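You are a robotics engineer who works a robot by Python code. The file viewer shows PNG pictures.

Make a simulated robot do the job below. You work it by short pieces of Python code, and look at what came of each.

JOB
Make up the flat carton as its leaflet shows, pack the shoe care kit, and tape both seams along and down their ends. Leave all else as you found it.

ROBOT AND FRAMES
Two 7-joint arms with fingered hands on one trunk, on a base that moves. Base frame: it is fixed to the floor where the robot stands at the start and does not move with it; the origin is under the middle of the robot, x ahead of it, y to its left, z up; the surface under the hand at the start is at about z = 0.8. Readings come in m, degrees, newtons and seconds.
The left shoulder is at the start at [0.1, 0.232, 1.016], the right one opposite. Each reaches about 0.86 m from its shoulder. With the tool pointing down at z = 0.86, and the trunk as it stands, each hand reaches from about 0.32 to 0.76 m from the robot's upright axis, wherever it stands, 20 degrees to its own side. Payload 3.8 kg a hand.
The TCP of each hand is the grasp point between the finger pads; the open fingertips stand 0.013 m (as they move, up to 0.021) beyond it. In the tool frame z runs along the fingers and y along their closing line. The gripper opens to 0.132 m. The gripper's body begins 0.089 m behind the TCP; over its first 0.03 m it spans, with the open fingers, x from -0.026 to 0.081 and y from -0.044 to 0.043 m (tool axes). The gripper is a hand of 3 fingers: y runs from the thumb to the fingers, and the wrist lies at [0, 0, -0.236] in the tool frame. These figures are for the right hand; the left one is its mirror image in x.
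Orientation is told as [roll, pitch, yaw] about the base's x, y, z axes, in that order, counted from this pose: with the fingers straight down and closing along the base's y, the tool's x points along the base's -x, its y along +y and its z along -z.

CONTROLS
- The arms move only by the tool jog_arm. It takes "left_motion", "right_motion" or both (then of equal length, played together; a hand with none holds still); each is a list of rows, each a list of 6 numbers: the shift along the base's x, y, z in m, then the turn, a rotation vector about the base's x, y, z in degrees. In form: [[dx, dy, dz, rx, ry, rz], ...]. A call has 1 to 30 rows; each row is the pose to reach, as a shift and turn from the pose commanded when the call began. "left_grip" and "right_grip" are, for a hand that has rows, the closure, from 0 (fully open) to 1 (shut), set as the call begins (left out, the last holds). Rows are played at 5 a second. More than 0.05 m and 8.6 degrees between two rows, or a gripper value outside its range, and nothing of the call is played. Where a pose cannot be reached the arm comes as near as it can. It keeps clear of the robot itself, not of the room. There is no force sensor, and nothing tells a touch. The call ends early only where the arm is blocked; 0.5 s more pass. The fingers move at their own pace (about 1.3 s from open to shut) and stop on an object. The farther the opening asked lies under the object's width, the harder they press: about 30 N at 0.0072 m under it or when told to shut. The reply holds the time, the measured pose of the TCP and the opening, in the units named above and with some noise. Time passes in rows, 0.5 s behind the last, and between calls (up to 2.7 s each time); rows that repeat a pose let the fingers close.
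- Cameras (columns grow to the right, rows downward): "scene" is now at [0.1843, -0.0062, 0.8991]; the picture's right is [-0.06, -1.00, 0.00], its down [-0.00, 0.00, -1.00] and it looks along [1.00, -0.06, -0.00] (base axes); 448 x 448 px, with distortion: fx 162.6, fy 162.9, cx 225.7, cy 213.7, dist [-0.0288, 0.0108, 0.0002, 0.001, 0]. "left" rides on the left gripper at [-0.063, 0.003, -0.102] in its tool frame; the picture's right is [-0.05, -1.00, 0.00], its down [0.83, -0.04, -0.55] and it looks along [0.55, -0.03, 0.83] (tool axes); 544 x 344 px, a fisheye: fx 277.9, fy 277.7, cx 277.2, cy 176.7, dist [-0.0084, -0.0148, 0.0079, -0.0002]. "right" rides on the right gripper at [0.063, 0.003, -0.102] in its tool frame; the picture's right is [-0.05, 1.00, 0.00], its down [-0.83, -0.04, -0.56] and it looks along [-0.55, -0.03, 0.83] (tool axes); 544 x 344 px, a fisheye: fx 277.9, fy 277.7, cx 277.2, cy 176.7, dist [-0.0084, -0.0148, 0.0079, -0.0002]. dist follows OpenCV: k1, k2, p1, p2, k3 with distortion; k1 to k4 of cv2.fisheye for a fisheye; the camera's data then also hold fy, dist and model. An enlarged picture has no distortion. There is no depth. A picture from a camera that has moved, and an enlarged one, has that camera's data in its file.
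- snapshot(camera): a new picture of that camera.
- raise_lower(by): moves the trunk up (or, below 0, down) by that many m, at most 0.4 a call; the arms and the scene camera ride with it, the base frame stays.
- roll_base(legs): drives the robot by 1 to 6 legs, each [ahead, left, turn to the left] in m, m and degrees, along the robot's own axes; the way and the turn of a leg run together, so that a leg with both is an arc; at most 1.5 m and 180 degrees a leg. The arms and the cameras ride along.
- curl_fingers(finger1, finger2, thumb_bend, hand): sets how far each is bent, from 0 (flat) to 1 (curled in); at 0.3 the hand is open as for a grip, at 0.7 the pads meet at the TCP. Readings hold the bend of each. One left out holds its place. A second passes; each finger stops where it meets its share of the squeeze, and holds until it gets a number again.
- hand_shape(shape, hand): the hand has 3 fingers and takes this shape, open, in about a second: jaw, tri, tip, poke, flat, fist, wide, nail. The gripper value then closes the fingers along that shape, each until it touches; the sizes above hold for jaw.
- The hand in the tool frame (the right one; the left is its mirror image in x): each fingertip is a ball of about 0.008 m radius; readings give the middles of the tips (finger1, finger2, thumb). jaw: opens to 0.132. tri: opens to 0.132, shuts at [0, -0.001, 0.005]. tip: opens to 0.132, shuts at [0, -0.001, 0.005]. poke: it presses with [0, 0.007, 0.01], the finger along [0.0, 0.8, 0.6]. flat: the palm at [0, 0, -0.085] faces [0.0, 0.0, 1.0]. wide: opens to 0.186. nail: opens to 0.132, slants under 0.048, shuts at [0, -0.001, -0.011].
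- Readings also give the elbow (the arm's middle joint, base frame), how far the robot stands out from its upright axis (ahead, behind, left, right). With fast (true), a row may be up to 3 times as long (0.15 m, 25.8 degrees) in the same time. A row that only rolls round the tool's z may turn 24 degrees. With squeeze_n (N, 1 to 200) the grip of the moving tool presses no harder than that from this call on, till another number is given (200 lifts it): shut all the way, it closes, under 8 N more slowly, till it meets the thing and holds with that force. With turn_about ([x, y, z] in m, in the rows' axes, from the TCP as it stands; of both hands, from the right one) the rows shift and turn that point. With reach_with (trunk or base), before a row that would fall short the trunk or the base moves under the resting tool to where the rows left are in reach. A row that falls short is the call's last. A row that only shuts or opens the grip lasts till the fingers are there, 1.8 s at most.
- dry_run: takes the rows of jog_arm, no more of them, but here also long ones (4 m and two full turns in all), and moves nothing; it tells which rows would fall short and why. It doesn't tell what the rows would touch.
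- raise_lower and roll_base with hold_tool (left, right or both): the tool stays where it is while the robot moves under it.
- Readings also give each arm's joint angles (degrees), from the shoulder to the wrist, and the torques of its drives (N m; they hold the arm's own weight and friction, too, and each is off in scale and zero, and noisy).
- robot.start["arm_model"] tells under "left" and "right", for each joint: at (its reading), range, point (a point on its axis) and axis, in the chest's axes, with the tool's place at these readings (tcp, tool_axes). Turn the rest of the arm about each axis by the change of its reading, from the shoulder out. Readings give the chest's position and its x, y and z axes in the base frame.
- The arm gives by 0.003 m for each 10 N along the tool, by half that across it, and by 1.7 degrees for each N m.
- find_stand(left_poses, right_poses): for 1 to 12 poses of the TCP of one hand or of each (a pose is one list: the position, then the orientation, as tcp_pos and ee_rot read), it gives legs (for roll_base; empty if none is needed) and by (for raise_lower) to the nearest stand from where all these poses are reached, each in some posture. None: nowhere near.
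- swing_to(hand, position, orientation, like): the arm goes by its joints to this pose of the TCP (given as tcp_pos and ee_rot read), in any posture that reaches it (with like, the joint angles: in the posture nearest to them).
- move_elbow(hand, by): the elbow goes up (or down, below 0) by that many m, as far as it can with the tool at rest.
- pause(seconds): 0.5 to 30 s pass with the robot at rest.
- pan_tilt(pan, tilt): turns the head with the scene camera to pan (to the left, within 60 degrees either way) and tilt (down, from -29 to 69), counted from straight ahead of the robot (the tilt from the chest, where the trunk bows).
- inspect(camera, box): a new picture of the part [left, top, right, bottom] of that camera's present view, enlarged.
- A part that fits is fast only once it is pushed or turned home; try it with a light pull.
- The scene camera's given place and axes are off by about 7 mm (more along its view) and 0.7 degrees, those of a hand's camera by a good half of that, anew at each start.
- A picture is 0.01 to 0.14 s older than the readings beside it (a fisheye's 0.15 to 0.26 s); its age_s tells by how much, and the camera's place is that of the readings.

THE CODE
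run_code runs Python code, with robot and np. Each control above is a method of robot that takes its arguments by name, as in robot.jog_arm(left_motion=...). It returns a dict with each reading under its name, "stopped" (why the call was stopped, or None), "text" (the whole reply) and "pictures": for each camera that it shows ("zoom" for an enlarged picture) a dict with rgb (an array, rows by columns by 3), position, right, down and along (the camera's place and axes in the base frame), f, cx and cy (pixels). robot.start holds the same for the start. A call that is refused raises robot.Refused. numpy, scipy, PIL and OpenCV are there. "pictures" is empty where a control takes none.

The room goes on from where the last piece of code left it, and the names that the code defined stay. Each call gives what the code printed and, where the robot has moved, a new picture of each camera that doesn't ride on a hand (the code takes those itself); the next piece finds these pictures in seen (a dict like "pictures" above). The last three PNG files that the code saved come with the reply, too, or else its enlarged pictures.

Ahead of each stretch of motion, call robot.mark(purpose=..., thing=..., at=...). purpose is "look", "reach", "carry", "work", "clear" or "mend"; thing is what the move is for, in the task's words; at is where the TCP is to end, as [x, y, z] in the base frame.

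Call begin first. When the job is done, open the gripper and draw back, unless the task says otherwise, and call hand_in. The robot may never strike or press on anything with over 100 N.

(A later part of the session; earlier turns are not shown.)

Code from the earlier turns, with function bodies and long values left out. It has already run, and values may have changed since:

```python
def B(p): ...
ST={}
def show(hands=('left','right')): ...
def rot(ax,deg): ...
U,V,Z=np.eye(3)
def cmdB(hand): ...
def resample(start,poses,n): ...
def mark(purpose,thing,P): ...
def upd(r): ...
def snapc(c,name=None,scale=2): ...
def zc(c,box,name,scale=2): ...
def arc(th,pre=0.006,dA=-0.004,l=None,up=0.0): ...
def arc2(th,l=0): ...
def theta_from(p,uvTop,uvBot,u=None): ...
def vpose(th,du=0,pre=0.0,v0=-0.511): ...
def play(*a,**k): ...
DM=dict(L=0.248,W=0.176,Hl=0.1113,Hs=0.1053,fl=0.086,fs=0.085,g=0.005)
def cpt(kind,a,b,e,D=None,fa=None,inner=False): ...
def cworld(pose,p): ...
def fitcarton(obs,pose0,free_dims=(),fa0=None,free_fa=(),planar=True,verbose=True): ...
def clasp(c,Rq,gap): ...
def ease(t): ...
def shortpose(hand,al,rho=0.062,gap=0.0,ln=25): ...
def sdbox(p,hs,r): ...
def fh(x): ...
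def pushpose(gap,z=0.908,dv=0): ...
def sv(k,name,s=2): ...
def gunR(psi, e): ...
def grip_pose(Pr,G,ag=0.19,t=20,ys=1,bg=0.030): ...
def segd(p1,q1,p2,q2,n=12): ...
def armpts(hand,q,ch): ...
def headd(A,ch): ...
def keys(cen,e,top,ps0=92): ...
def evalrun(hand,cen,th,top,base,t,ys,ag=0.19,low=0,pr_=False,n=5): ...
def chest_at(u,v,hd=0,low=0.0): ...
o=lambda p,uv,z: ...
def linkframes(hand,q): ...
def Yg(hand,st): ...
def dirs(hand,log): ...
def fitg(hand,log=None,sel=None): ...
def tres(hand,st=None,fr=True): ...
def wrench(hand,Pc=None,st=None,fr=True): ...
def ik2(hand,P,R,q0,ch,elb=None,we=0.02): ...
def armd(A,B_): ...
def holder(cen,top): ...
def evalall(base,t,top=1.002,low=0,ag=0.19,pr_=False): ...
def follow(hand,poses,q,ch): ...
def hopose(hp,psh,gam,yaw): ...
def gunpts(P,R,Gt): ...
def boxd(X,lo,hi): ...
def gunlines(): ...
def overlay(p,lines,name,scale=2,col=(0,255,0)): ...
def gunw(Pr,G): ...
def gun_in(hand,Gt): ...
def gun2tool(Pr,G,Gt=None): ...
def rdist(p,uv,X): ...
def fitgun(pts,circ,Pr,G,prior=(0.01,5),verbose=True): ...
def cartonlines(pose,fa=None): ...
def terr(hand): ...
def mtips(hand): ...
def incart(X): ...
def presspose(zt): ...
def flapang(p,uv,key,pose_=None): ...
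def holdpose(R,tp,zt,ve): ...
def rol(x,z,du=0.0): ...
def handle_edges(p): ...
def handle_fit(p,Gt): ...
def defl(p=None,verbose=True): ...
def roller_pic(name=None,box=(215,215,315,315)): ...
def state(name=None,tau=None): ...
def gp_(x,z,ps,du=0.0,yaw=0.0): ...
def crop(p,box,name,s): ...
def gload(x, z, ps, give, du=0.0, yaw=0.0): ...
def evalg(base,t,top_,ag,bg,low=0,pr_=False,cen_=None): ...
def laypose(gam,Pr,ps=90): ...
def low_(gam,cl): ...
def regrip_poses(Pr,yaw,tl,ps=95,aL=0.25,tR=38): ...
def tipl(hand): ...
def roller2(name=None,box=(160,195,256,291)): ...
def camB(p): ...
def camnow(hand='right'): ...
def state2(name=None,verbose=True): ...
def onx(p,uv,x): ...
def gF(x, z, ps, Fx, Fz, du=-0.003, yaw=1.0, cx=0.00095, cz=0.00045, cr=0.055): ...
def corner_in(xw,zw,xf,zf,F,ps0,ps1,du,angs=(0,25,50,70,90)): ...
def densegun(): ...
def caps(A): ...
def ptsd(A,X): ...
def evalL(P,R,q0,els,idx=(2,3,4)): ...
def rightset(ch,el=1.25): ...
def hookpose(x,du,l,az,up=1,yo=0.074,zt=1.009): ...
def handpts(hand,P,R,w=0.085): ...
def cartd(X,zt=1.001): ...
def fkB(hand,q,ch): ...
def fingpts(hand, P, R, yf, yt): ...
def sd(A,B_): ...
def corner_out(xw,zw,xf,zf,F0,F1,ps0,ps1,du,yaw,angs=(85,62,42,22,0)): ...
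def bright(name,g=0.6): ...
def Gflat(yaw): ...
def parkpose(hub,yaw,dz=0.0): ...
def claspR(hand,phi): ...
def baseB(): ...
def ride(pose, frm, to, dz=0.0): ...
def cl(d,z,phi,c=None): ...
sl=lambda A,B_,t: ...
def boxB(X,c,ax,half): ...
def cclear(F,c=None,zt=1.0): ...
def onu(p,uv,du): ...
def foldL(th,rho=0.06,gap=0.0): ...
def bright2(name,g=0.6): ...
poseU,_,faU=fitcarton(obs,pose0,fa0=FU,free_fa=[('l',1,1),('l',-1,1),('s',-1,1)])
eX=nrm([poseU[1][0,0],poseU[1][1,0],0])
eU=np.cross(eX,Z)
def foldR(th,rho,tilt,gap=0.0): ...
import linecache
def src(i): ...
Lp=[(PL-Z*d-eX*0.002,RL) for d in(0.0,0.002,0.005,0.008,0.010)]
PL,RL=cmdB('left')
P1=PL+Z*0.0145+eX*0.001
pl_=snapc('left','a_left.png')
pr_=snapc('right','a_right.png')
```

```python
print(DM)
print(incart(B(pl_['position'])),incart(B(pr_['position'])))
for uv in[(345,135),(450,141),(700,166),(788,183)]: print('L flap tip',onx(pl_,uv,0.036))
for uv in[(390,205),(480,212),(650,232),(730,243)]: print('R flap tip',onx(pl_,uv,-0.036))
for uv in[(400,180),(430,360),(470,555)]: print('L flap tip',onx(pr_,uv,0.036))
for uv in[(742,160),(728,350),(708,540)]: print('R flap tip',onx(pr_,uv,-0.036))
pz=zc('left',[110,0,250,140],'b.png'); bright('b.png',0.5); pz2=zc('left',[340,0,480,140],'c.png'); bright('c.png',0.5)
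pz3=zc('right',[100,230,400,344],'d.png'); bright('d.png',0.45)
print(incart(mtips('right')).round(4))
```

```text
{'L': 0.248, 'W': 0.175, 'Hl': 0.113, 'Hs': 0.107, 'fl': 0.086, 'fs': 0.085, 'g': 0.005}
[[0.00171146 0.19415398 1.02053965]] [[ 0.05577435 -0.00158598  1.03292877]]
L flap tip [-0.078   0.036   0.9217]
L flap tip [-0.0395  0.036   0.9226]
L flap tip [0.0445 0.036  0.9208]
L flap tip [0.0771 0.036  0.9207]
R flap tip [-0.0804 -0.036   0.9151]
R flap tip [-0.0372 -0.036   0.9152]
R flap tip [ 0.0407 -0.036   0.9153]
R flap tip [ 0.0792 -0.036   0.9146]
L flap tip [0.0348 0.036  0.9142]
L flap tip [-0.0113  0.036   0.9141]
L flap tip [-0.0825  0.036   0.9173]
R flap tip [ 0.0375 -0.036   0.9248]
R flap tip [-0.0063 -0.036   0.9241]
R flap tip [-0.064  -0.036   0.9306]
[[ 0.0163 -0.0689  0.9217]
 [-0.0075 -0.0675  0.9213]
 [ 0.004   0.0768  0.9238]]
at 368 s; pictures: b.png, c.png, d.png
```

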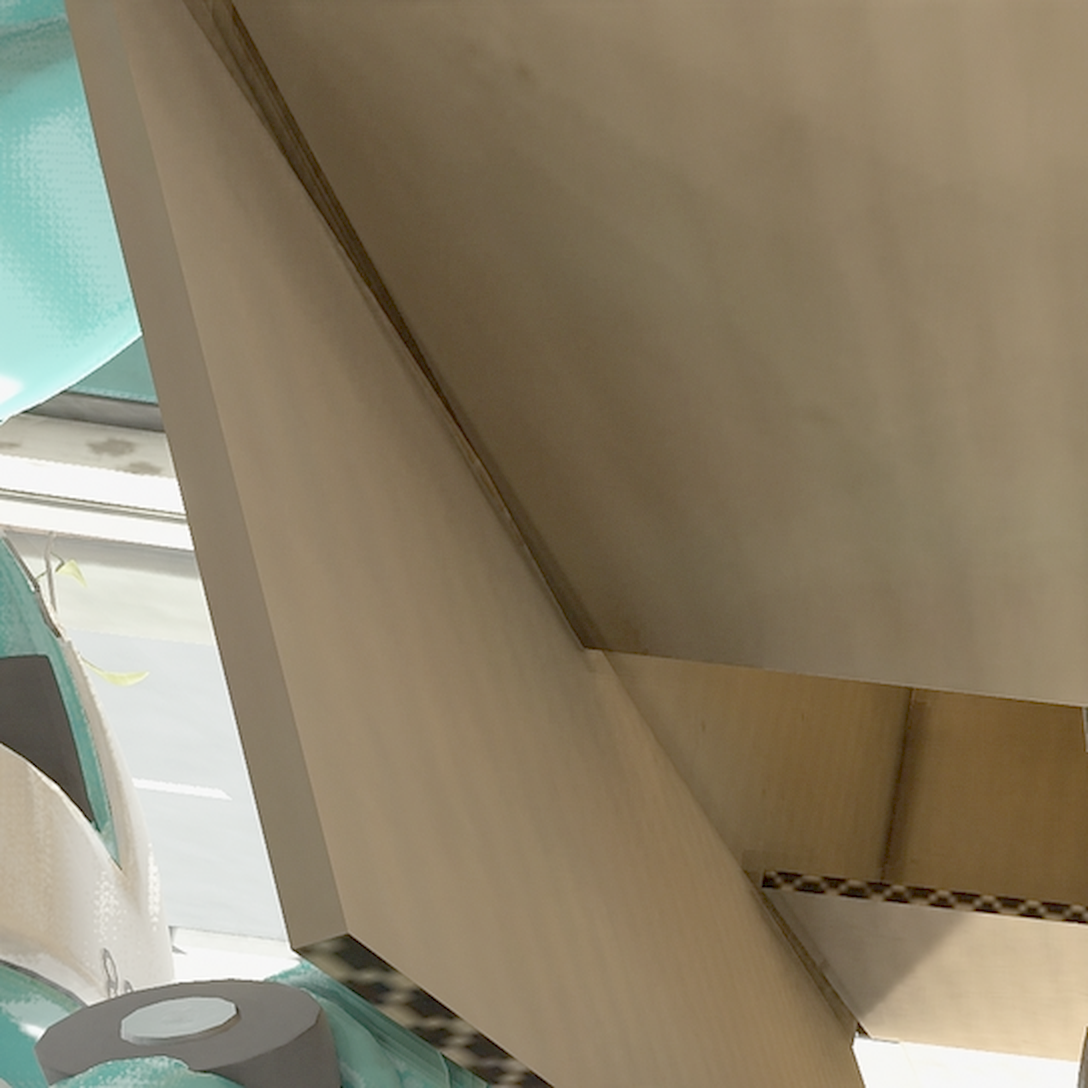

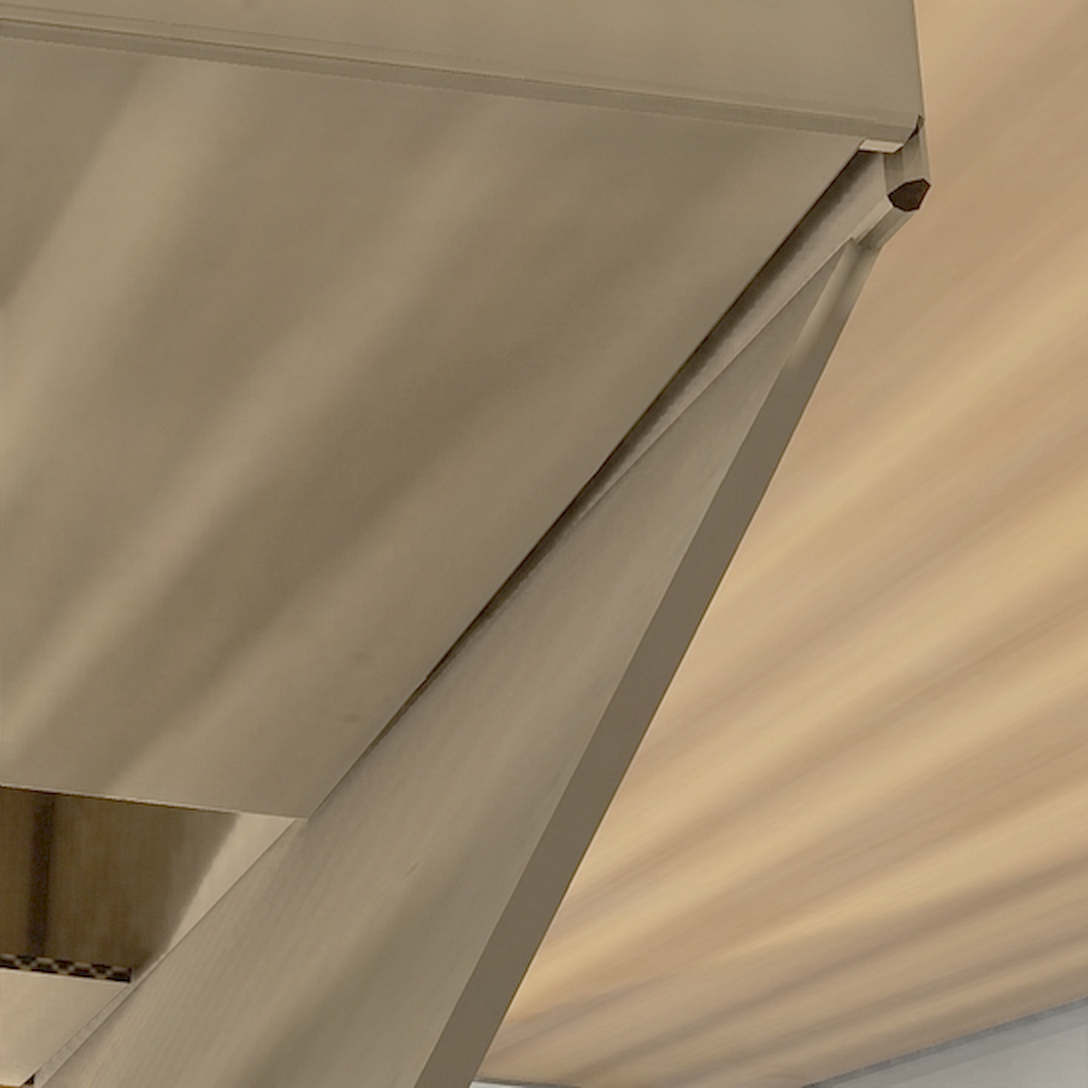

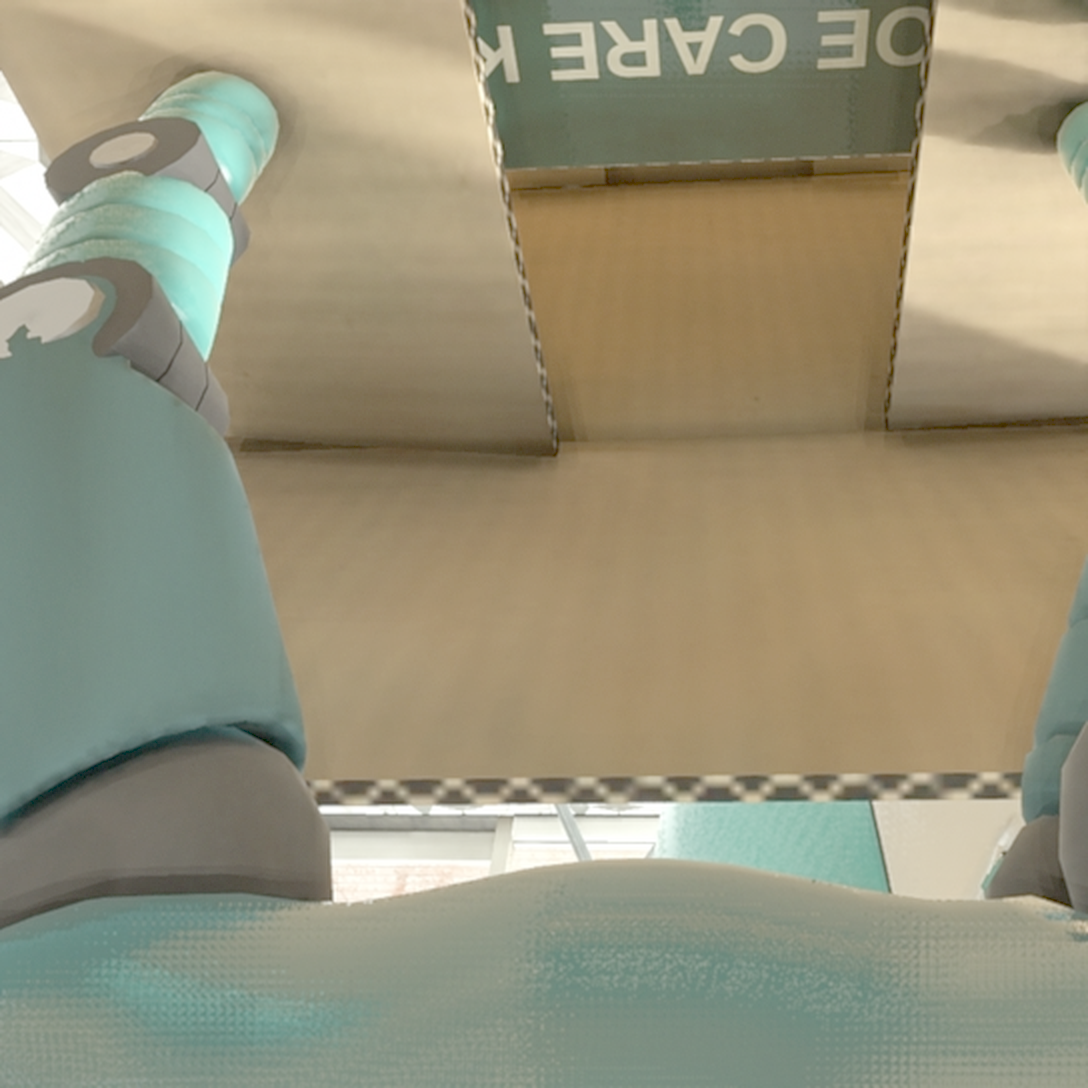

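```python
PR,RR=cmdB('right'); R1=rot(eU,-1.0)@RR
print(((R1-RR)@np.array([0,-0.072,0.005])).round(4))
P1=PR-Z*0.0065
mark('work','short flaps',P1)
r=play(right=resample((PR,RR),[(P1,R1)],3))
print(incart(mtips('right')).round(4)); print(ST['left_fingertips'],ST['left_bend'],incart(mtips('left')).round(4),wrench('left')[0],wrench('right')[0])
pl_=snapc('left','a_left.png'); pr_=snapc('right','a_right.png')
```

```text
[ 0.     -0.0001 -0.0013]
t 368.7 stopped: None | base uv [-0.314 -0.303] hd 0.2 chest [-0.278 -0.303  1.103]
  right P [ 0.1416 -0.1322  0.9266] z [ 0.07  0.01 -1.  ] y [ 0.03 -1.   -0.01] w 0.1288 bend [0.31, 0.31, 0.31] q [120.7, 10.8, -70.5, 70.0, -91.4, 93.6, -6.8] elb [ 0.07 -0.43  1.13] ('err', array([-0.0007,  0.0006,  0.0075]))
[[ 0.0152 -0.0699  0.9206]
 [-0.0086 -0.0684  0.9203]
 [ 0.0029  0.0758  0.9227]]
[[-0.0125, 0.0585, 0.0061], [0.0125, 0.0467, 0.0062], [-0.0001, -0.0649, 0.0023]] [0.39, 0.46, 0.4] [[-0.0599  0.0802  0.9826]
 [-0.047   0.0624  0.9994]
 [ 0.064   0.0736  0.9855]] [-2.9  4.7  2.3] [ 1.1 -1.5 20.2]
at 369 s; pictures: scene, a_left.png, a_right.png
```

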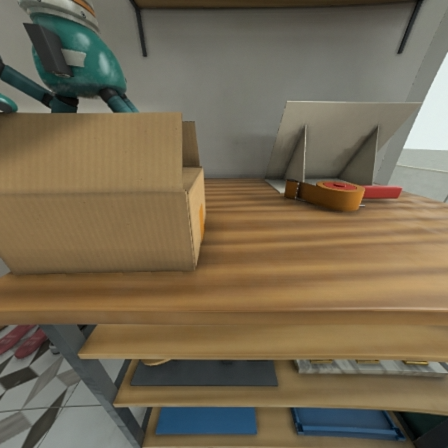

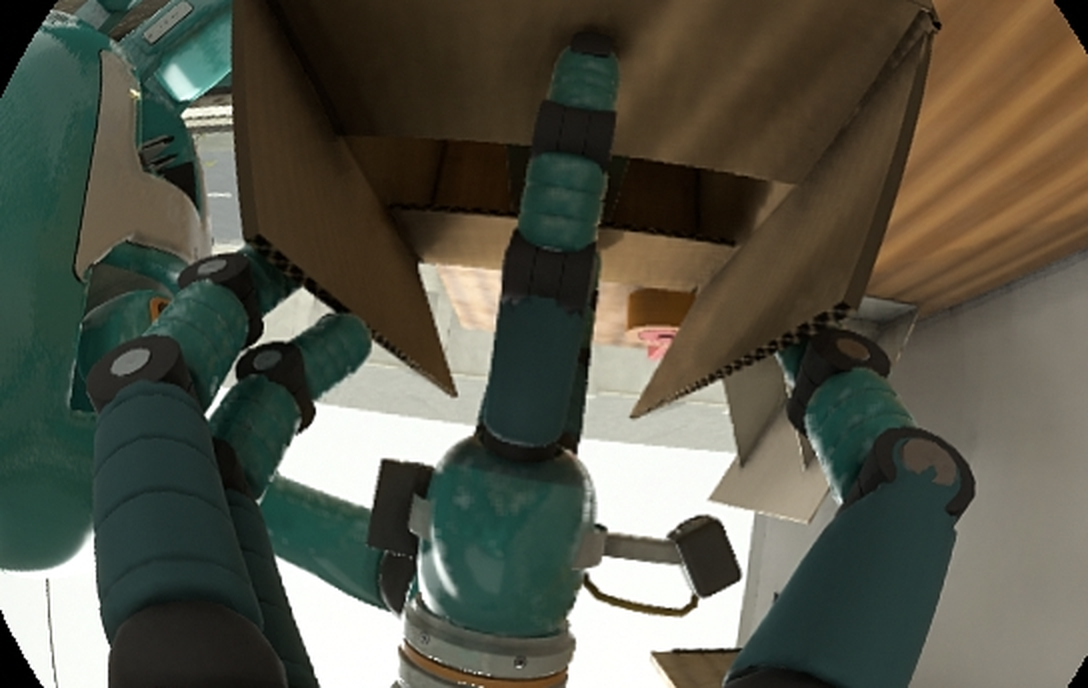

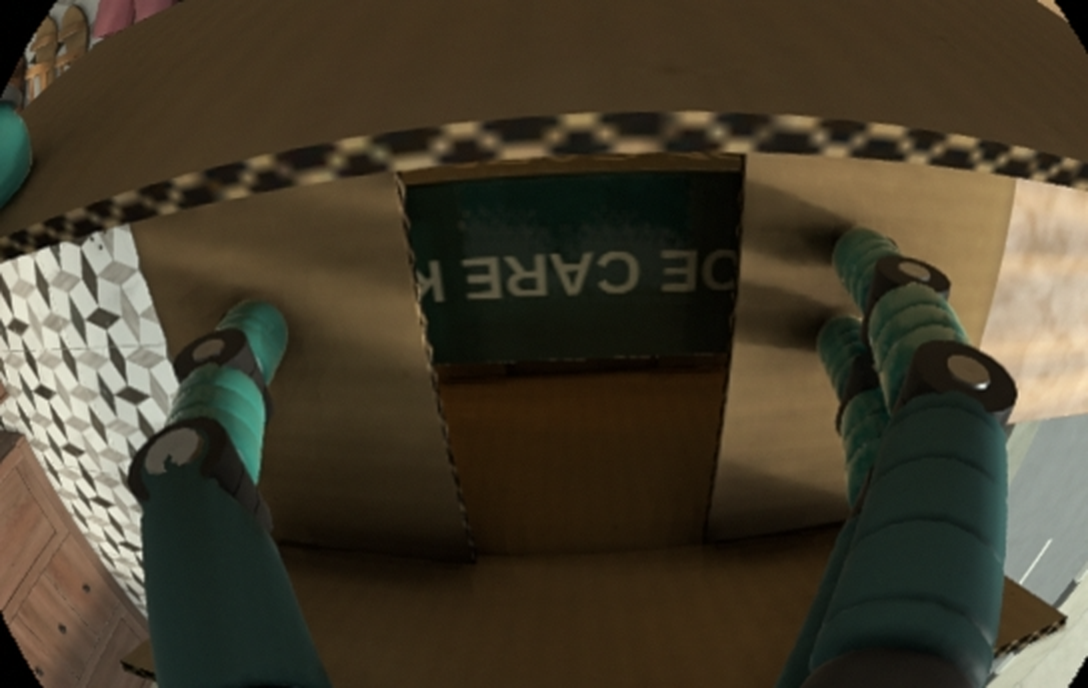

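```python
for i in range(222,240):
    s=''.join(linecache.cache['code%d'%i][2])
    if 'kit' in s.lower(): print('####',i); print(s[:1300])
pz=zc('left',[215,50,365,140],'b.png'); bright('b.png',0.45)
```

```text
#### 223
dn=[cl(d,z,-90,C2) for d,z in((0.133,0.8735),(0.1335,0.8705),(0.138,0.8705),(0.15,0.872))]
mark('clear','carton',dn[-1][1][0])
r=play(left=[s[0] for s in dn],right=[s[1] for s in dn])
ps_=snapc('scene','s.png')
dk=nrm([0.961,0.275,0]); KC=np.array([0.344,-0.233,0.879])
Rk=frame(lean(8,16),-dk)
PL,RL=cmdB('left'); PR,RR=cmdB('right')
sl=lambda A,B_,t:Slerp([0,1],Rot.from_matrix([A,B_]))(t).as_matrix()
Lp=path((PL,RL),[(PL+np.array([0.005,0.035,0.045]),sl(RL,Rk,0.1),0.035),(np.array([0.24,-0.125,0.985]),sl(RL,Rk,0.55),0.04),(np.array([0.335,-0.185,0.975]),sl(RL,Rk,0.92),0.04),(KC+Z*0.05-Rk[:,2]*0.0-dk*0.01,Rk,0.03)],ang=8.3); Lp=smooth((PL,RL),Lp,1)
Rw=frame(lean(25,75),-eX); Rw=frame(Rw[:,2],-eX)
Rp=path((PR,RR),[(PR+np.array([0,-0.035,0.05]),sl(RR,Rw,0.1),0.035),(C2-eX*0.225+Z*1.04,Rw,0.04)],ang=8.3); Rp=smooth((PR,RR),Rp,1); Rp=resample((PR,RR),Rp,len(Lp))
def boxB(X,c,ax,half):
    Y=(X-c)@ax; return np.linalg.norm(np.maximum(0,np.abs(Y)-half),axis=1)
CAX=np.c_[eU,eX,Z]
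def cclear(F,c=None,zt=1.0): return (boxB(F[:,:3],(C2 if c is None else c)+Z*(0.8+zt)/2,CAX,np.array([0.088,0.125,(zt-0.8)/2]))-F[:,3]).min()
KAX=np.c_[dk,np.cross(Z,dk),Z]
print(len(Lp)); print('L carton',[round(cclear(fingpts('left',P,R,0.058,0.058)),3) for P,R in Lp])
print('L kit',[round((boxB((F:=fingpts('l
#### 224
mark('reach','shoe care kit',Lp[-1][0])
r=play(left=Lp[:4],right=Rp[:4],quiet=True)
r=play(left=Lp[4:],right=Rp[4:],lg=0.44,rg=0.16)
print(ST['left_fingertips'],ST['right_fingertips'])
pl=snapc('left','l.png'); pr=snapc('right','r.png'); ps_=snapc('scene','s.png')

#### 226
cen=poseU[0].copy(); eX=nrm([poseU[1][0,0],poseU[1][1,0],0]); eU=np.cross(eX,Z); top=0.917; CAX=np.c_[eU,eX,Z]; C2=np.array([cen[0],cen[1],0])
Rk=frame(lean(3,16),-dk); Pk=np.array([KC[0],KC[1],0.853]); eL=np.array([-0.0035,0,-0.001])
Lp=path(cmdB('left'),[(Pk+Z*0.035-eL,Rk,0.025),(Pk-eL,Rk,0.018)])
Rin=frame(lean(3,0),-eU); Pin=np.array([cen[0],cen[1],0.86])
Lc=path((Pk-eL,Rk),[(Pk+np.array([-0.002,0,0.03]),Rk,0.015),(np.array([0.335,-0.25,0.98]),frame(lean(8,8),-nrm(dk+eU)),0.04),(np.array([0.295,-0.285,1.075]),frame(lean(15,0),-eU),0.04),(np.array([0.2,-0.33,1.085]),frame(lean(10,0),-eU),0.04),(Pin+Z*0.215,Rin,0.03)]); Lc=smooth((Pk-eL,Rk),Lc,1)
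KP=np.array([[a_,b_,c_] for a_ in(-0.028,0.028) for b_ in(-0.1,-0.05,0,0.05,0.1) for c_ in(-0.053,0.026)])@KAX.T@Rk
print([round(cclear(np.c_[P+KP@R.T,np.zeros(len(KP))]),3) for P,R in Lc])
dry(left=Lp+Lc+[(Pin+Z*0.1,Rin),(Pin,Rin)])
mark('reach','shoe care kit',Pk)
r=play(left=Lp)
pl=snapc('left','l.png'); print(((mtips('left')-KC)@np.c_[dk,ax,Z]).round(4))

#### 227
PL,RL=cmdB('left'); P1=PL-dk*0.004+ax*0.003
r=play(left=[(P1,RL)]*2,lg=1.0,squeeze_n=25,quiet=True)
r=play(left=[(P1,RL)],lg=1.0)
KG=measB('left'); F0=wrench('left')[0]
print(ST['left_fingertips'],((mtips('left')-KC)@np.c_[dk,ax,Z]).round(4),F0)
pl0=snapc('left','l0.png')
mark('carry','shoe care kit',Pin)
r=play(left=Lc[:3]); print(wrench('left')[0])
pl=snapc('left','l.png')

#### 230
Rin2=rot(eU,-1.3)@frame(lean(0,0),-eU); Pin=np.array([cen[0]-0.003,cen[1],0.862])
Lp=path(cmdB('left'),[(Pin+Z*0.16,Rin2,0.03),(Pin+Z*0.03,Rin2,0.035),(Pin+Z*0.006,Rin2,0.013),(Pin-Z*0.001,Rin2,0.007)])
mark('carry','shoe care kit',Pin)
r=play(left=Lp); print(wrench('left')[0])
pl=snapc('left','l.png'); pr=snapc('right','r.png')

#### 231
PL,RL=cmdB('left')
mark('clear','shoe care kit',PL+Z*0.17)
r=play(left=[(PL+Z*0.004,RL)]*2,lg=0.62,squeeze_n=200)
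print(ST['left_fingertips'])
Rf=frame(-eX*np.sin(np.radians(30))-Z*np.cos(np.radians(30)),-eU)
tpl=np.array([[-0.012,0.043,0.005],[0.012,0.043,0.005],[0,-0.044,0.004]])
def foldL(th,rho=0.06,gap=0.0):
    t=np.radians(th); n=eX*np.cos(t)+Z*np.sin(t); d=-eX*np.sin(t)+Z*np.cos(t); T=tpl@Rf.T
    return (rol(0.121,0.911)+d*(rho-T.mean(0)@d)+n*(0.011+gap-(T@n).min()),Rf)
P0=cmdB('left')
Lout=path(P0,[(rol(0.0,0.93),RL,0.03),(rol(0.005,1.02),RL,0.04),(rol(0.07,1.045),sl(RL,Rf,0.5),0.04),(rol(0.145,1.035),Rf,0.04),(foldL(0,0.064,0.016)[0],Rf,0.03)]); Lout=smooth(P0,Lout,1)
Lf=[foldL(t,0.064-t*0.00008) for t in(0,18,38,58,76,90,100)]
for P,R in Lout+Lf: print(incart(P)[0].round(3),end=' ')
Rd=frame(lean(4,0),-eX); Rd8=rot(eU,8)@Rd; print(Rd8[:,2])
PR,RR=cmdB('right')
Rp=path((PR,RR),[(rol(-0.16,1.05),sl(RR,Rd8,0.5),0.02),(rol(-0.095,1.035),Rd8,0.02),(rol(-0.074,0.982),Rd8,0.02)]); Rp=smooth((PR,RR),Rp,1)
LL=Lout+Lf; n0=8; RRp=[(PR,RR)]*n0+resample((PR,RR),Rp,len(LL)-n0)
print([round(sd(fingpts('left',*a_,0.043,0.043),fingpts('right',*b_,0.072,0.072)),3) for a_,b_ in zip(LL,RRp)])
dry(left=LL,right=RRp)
at 369 s; pictures: b.png
```

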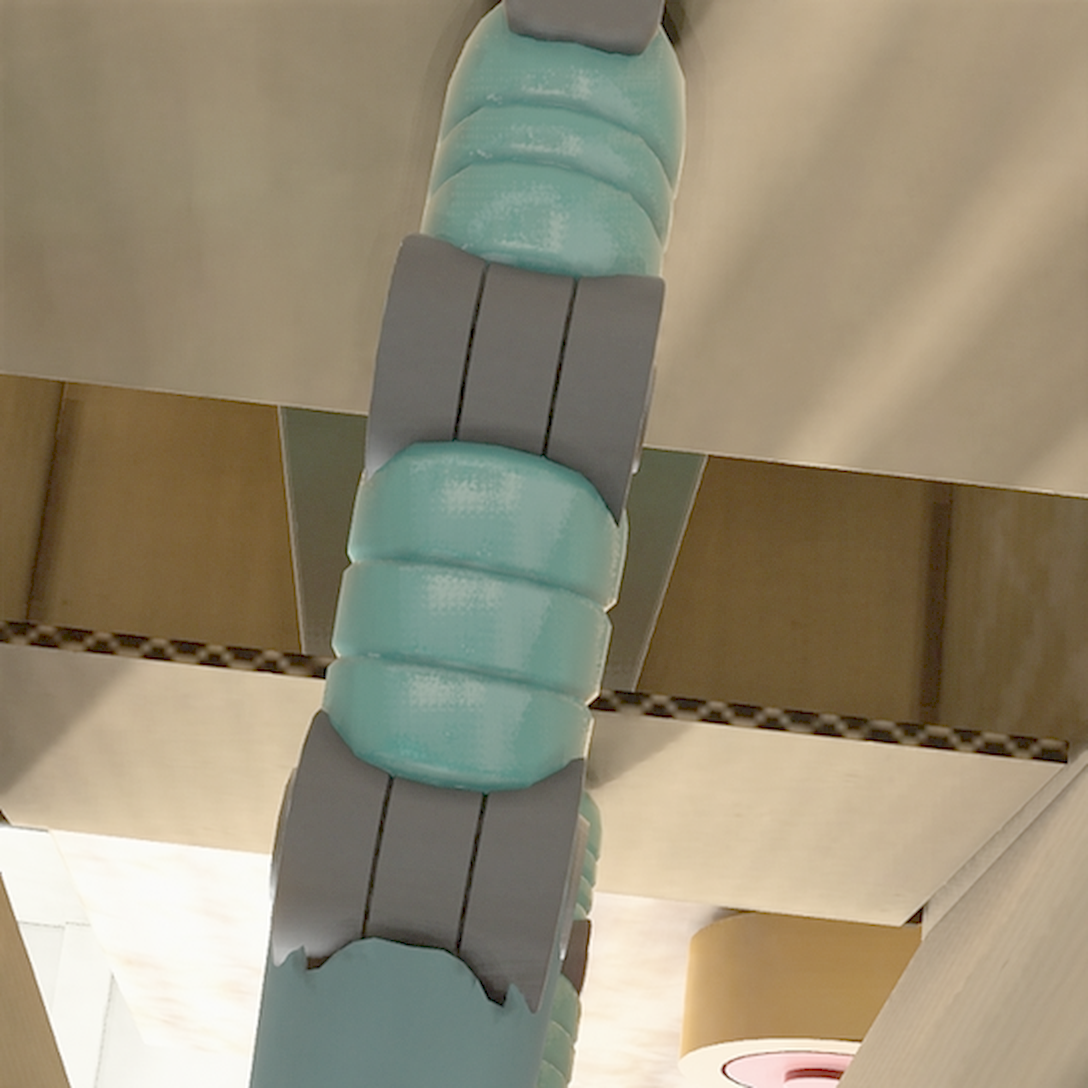

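```python
mark('mend','long flaps',cmdB('left')[0])
r=upd(robot.curl_fingers(finger1=0.33,finger2=0.33,thumb_bend=0.33,hand='left')); show()
print(incart(mtips('right')).round(4)); print(ST['left_fingertips'],ST['left_bend'],incart(mtips('left')).round(4),wrench('left')[0],wrench('right')[0])
pl_=snapc('left','a_left.png'); pr_=snapc('right','a_right.png')
```

```text
t 370.0 stopped: None | base uv [-0.314 -0.303] hd 0.2 chest [-0.278 -0.302  1.102]
  left P [ 0.1348 -0.0599  0.9899] z [-0.03 -0.71 -0.7 ] y [-1.   -0.03  0.07] w 0.1402 bend [0.32, 0.33, 0.32] q [79.2, 98.5, -51.1, 106.6, -37.6, 69.1, 25.6] elb [-0.13  0.23  1.16] ('err', array([-0.0014,  0.0011, -0.0011]))
  right P [ 0.1428 -0.1307  0.921 ] z [ 0.07 -0.01 -1.  ] y [ 0.03 -1.    0.01] w 0.1276 bend [0.31, 0.31, 0.32] q [120.7, 10.2, -71.0, 69.3, -91.4, 93.9, -7.0] elb [ 0.07 -0.42  1.14] ('err', array([0.0004, 0.0021, 0.0019]))
[[ 0.0165 -0.0684  0.9162]
 [-0.0073 -0.067   0.9159]
 [ 0.0039  0.0773  0.9159]]
[[-0.0124, 0.0714, 0.0063], [0.0122, 0.0693, 0.0042], [0.0, -0.083, -0.0024]] [0.32, 0.33, 0.32] [[-0.0736  0.0795  0.9816]
 [-0.0702  0.0636  1.0003]
 [ 0.0815  0.0768  0.9859]] [-3.   0.5  3.1] [ 1.9 -0.6 10.7]
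at 371 s; pictures: scene, a_left.png, a_right.png
```

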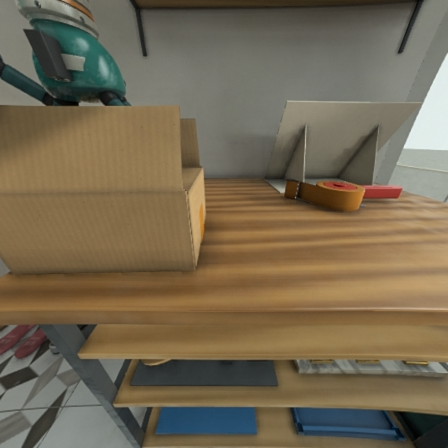

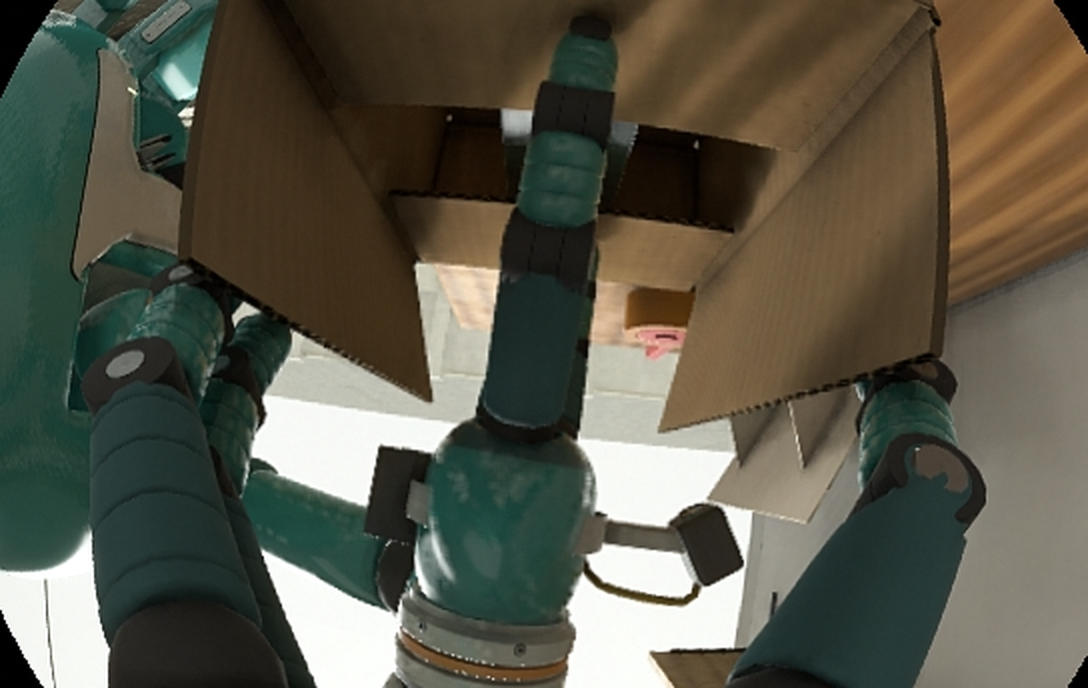

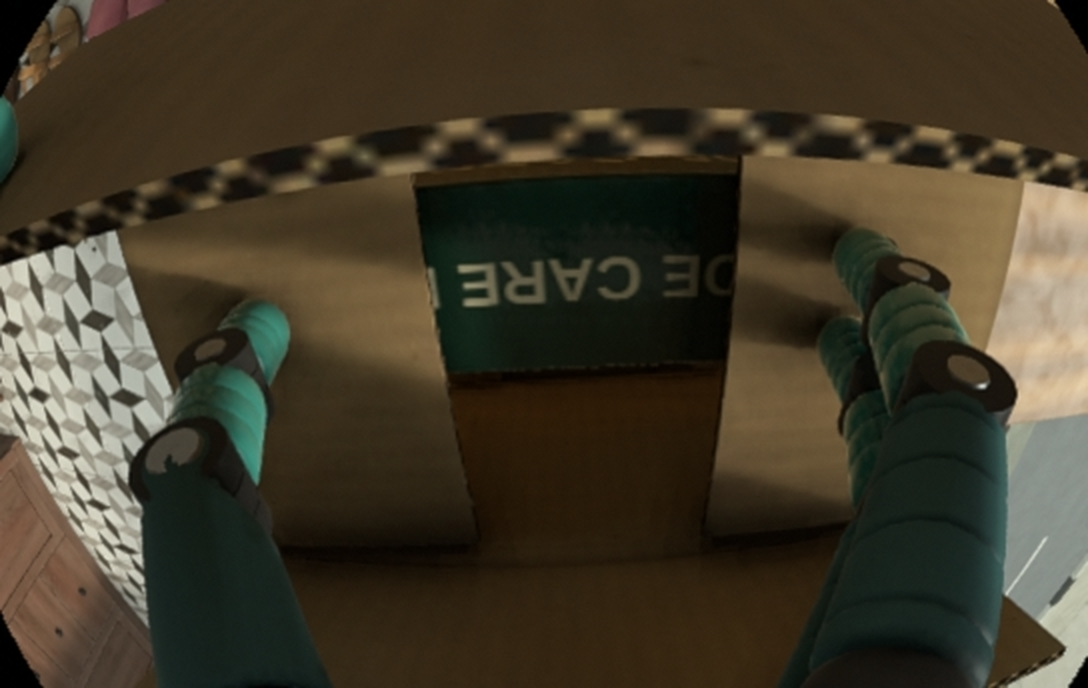

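```python
mark('work','long flaps',cmdB('left')[0])
r=upd(robot.curl_fingers(finger1=0.49,finger2=0.44,thumb_bend=0.49,hand='left')); show(['left'])
print(incart(mtips('right')).round(4)); print(ST['left_fingertips'],ST['left_bend'],incart(mtips('left')).round(4),wrench('left')[0],wrench('right')[0])
pl_=snapc('left','a_left.png'); pr_=snapc('right','a_right.png')
```

```text
t 372.9 stopped: None | base uv [-0.314 -0.303] hd 0.2 chest [-0.278 -0.302  1.102]
  left P [ 0.135  -0.0596  0.9916] z [-0.02 -0.71 -0.71] y [-1.   -0.03  0.07] w 0.1164 bend [0.37, 0.44, 0.34] q [79.1, 98.6, -51.1, 106.6, -37.6, 68.9, 25.6] elb [-0.13  0.23  1.16] ('err', array([-0.0011,  0.0013,  0.0006]))
[[ 0.0163 -0.068   0.9162]
 [-0.0074 -0.0666  0.9159]
 [ 0.0037  0.0777  0.9159]]
[[-0.0119, 0.0633, 0.0074], [0.0123, 0.051, 0.0045], [0.0004, -0.0681, 0.0044]] [0.37, 0.44, 0.34] [[-0.0653  0.0784  0.9822]
 [-0.0517  0.0634  1.0005]
 [ 0.0666  0.0723  0.9842]] [0.8 2.  2. ] [ 1.4 -1.  11.5]
at 373 s; pictures: scene, a_left.png, a_right.png
```

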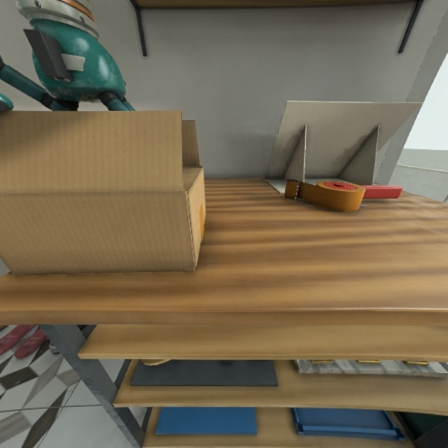

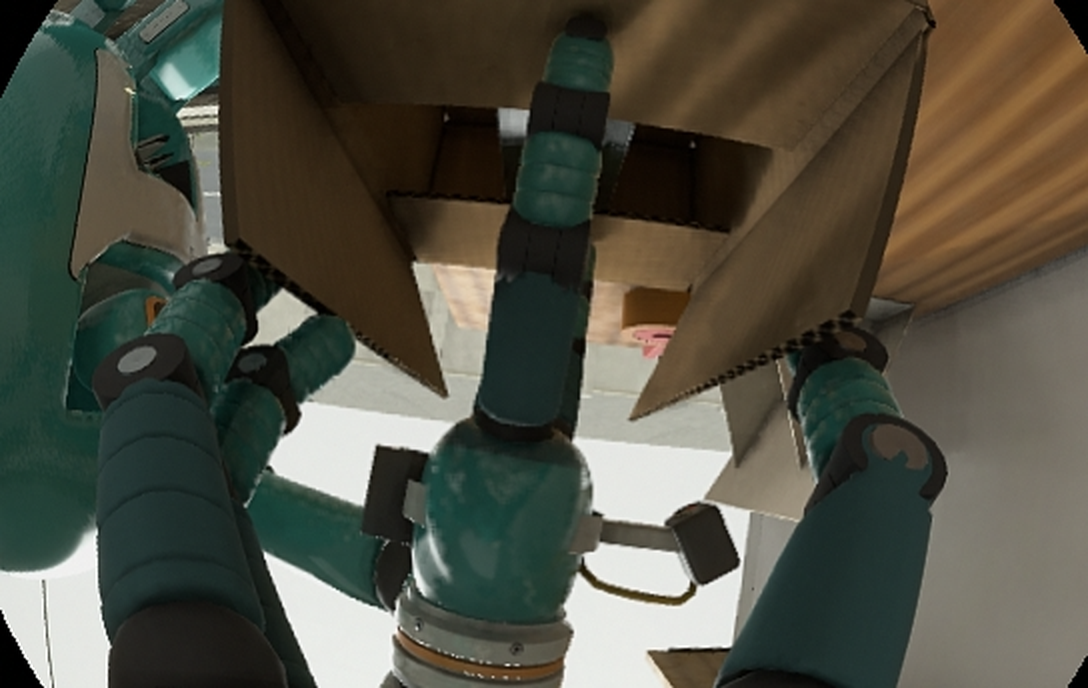

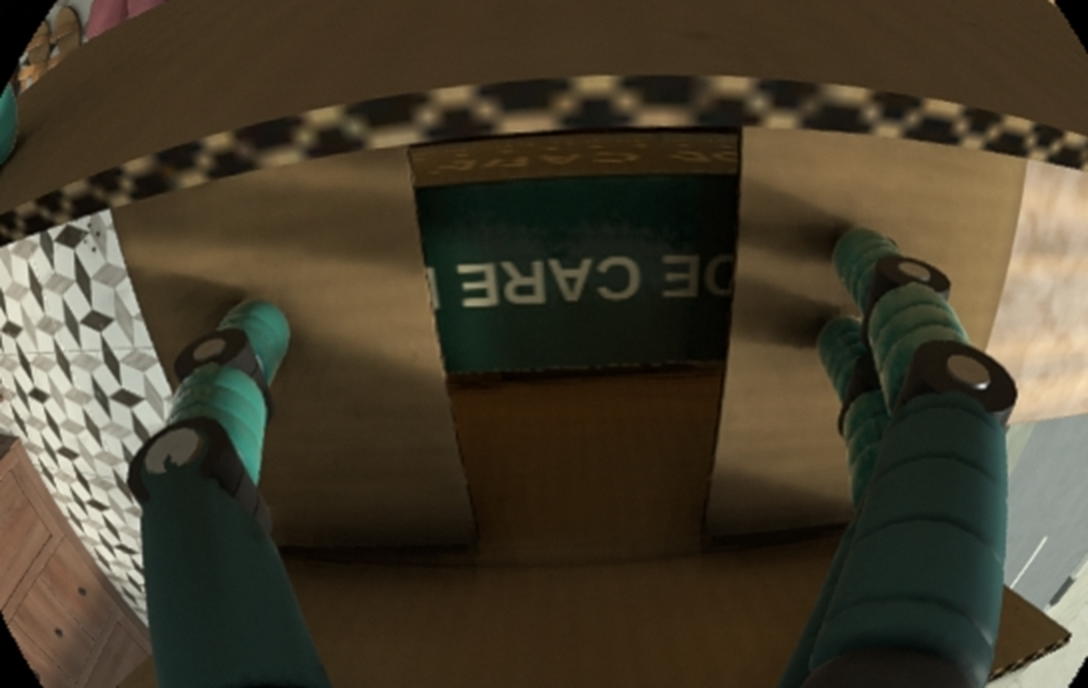

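```python
PL,RL=cmdB('left')
Lp=[(PL+Z*d,RL) for d in(0.001,0.001,0.001,0.0,-0.002,-0.004)]
mark('work','long flaps',Lp[-1][0])
r=play(left=Lp,lg=0.62,squeeze_n=200)
print(ST['left_fingertips'],incart(mtips('left')).round(4),wrench('left')[0],wrench('right')[0])
pl_=snapc('left','a_left.png'); pr_=snapc('right','a_right.png')
```

```text
t 374.6 stopped: None | base uv [-0.314 -0.303] hd 0.2 chest [-0.277 -0.302  1.099]
  left P [ 0.136  -0.0604  0.9878] z [-0.03 -0.71 -0.7 ] y [-1.   -0.03  0.07] w 0.0749 bend [0.43, 0.48, 0.49] q [83.0, 99.3, -55.8, 107.1, -36.7, 68.2, 24.6] elb [-0.13  0.23  1.16] ('err', array([-0.0002,  0.0005,  0.0008]))
[[-0.0109, 0.0522, 0.005], [0.0131, 0.0439, 0.0058], [0.0003, -0.0441, 0.0044]] [[-0.0532  0.0789  0.9803]
 [-0.0438  0.0614  0.996 ]
 [ 0.0435  0.0711  0.9818]] [-2.1 -0.3  2.8] [ 1.5 -0.3 10.7]
at 375 s; pictures: scene, a_left.png, a_right.png
```

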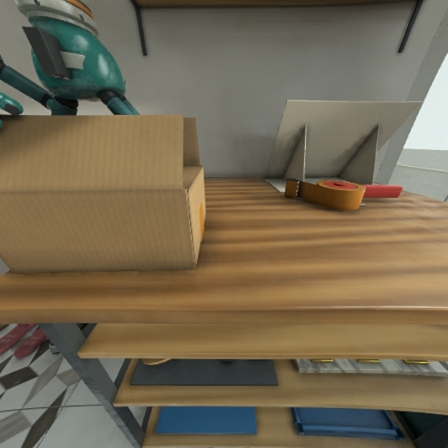

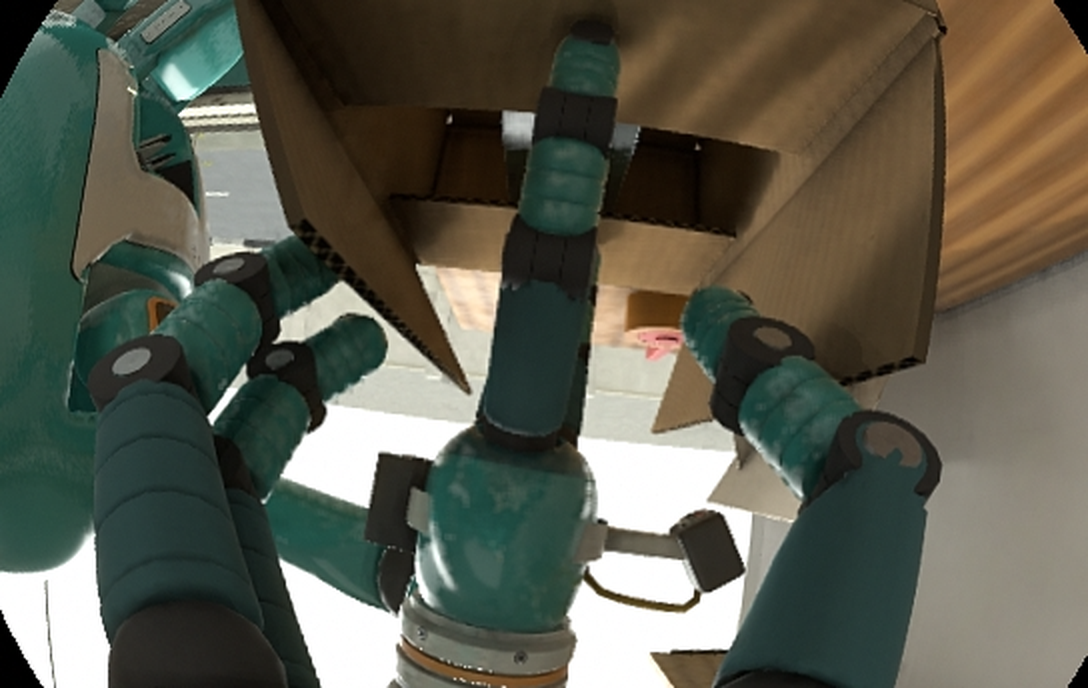

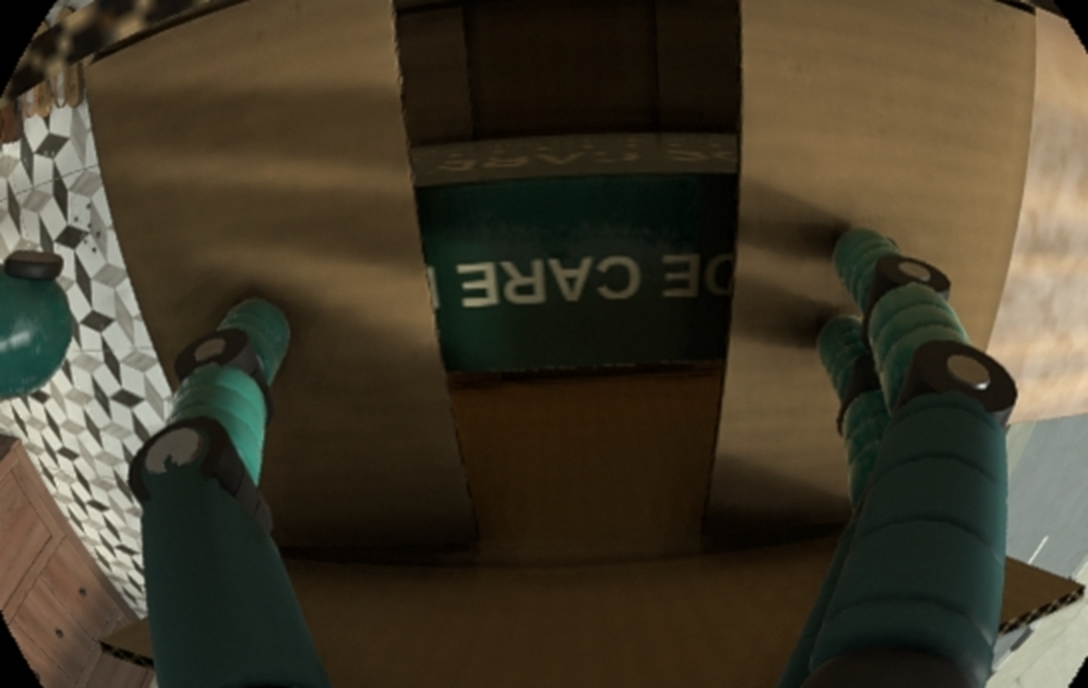

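```python
print(flapang(pl_,(292,222),('l',1,1,2),poseU),flapang(pl_,(922,362),('l',-1,1,2),poseU))
PL,RL=cmdB('left'); P1=PL+Z*0.029; P2=PL-Z*0.010+eU*0.002-eX*0.002
mark('mend','long flaps',P2)
r=play(left=[(PL+Z*0.016,RL),(P1,RL)],quiet=True)
r=play(left=[(P1+eU*0.003,RL),(P1+eU*0.005,RL),(P1+eU*0.005-Z*0.002,RL),(P1+eU*0.005-Z*0.012,RL),(P2+eU*0.002+Z*0.012,RL),(P2+Z*0.003,RL)],lg=0.14)
print(ST['left_fingertips'],incart(mtips('left')).round(4),wrench('left')[0],wrench('right')[0])
pl_=snapc('left','a_left.png')
```

```text
(34.25, 0.0) (16.0, 0.7)
t 377.2 stopped: None | base uv [-0.314 -0.303] hd 0.2 chest [-0.277 -0.302  1.099]
  left P [ 0.1364 -0.0619  0.9786] z [-0.03 -0.71 -0.71] y [-1.   -0.03  0.07] w 0.1596 bend [0.17, 0.17, 0.08] q [81.3, 98.8, -55.2, 107.3, -37.4, 67.1, 24.1] elb [-0.13  0.23  1.16] ('err', array([-0.0019,  0.001 , -0.0014]))
[[-0.0123, 0.0878, -0.0031], [0.0119, 0.0884, -0.0024], [-0.0009, -0.0887, -0.0055]] [[-0.0879  0.0842  0.9779]
 [-0.0875  0.0665  0.9945]
 [ 0.0888  0.0775  0.976 ]] [ 0.6 -1.1 -0.3] [ 0.1 -1.5 11. ]
at 377 s; pictures: scene, a_left.png
```

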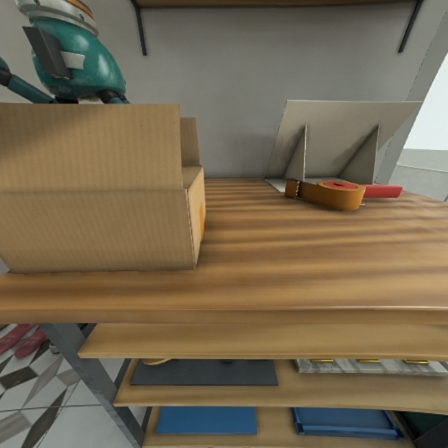

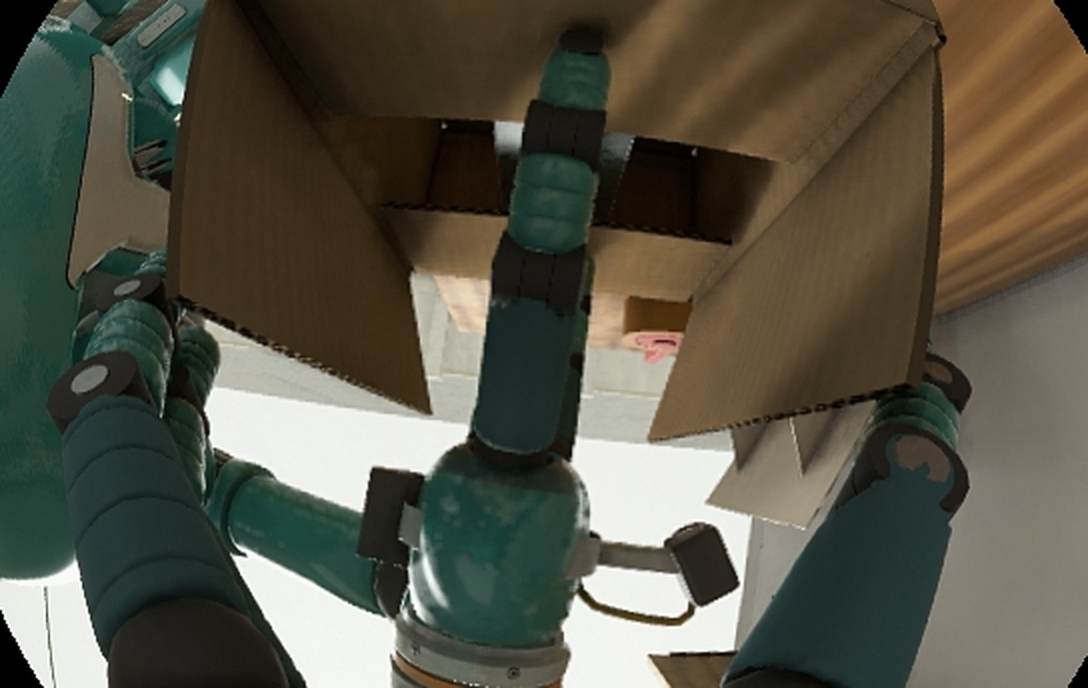

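```python
PL,RL=cmdB('left')
Lp=[(PL+Z*d,RL) for d in(0.0,0.0,0.0,-0.001,-0.002,-0.003)]
mark('work','long flaps',Lp[-1][0])
r=play(left=Lp,lg=0.65)
print(ST['left_fingertips'],incart(mtips('left')).round(4),wrench('left')[0],wrench('right')[0])
pl_=snapc('left','a_left.png'); pr_=snapc('right','a_right.png')
```

```text
t 379.3 stopped: None | base uv [-0.314 -0.303] hd 0.2 chest [-0.278 -0.302  1.099]
  left P [ 0.1364 -0.0624  0.9781] z [-0.03 -0.71 -0.7 ] y [-1.   -0.03  0.07] w 0.0431 bend [0.55, 0.67, 0.55] q [81.2, 98.5, -55.2, 107.0, -37.3, 67.3, 24.0] elb [-0.12  0.23  1.16] ('err', array([-0.0018,  0.0005,  0.0011]))
[[-0.0117, 0.0335, 0.0062], [0.0126, 0.0155, 0.0017], [0.0002, -0.0318, 0.0025]] [[-0.0342  0.0765  0.9678]
 [-0.0149  0.0626  0.9869]
 [ 0.0317  0.0706  0.9743]] [-5.8 -1.9  5.8] [ 1.5 -0.6 10. ]
at 379 s; pictures: scene, a_left.png, a_right.png
```

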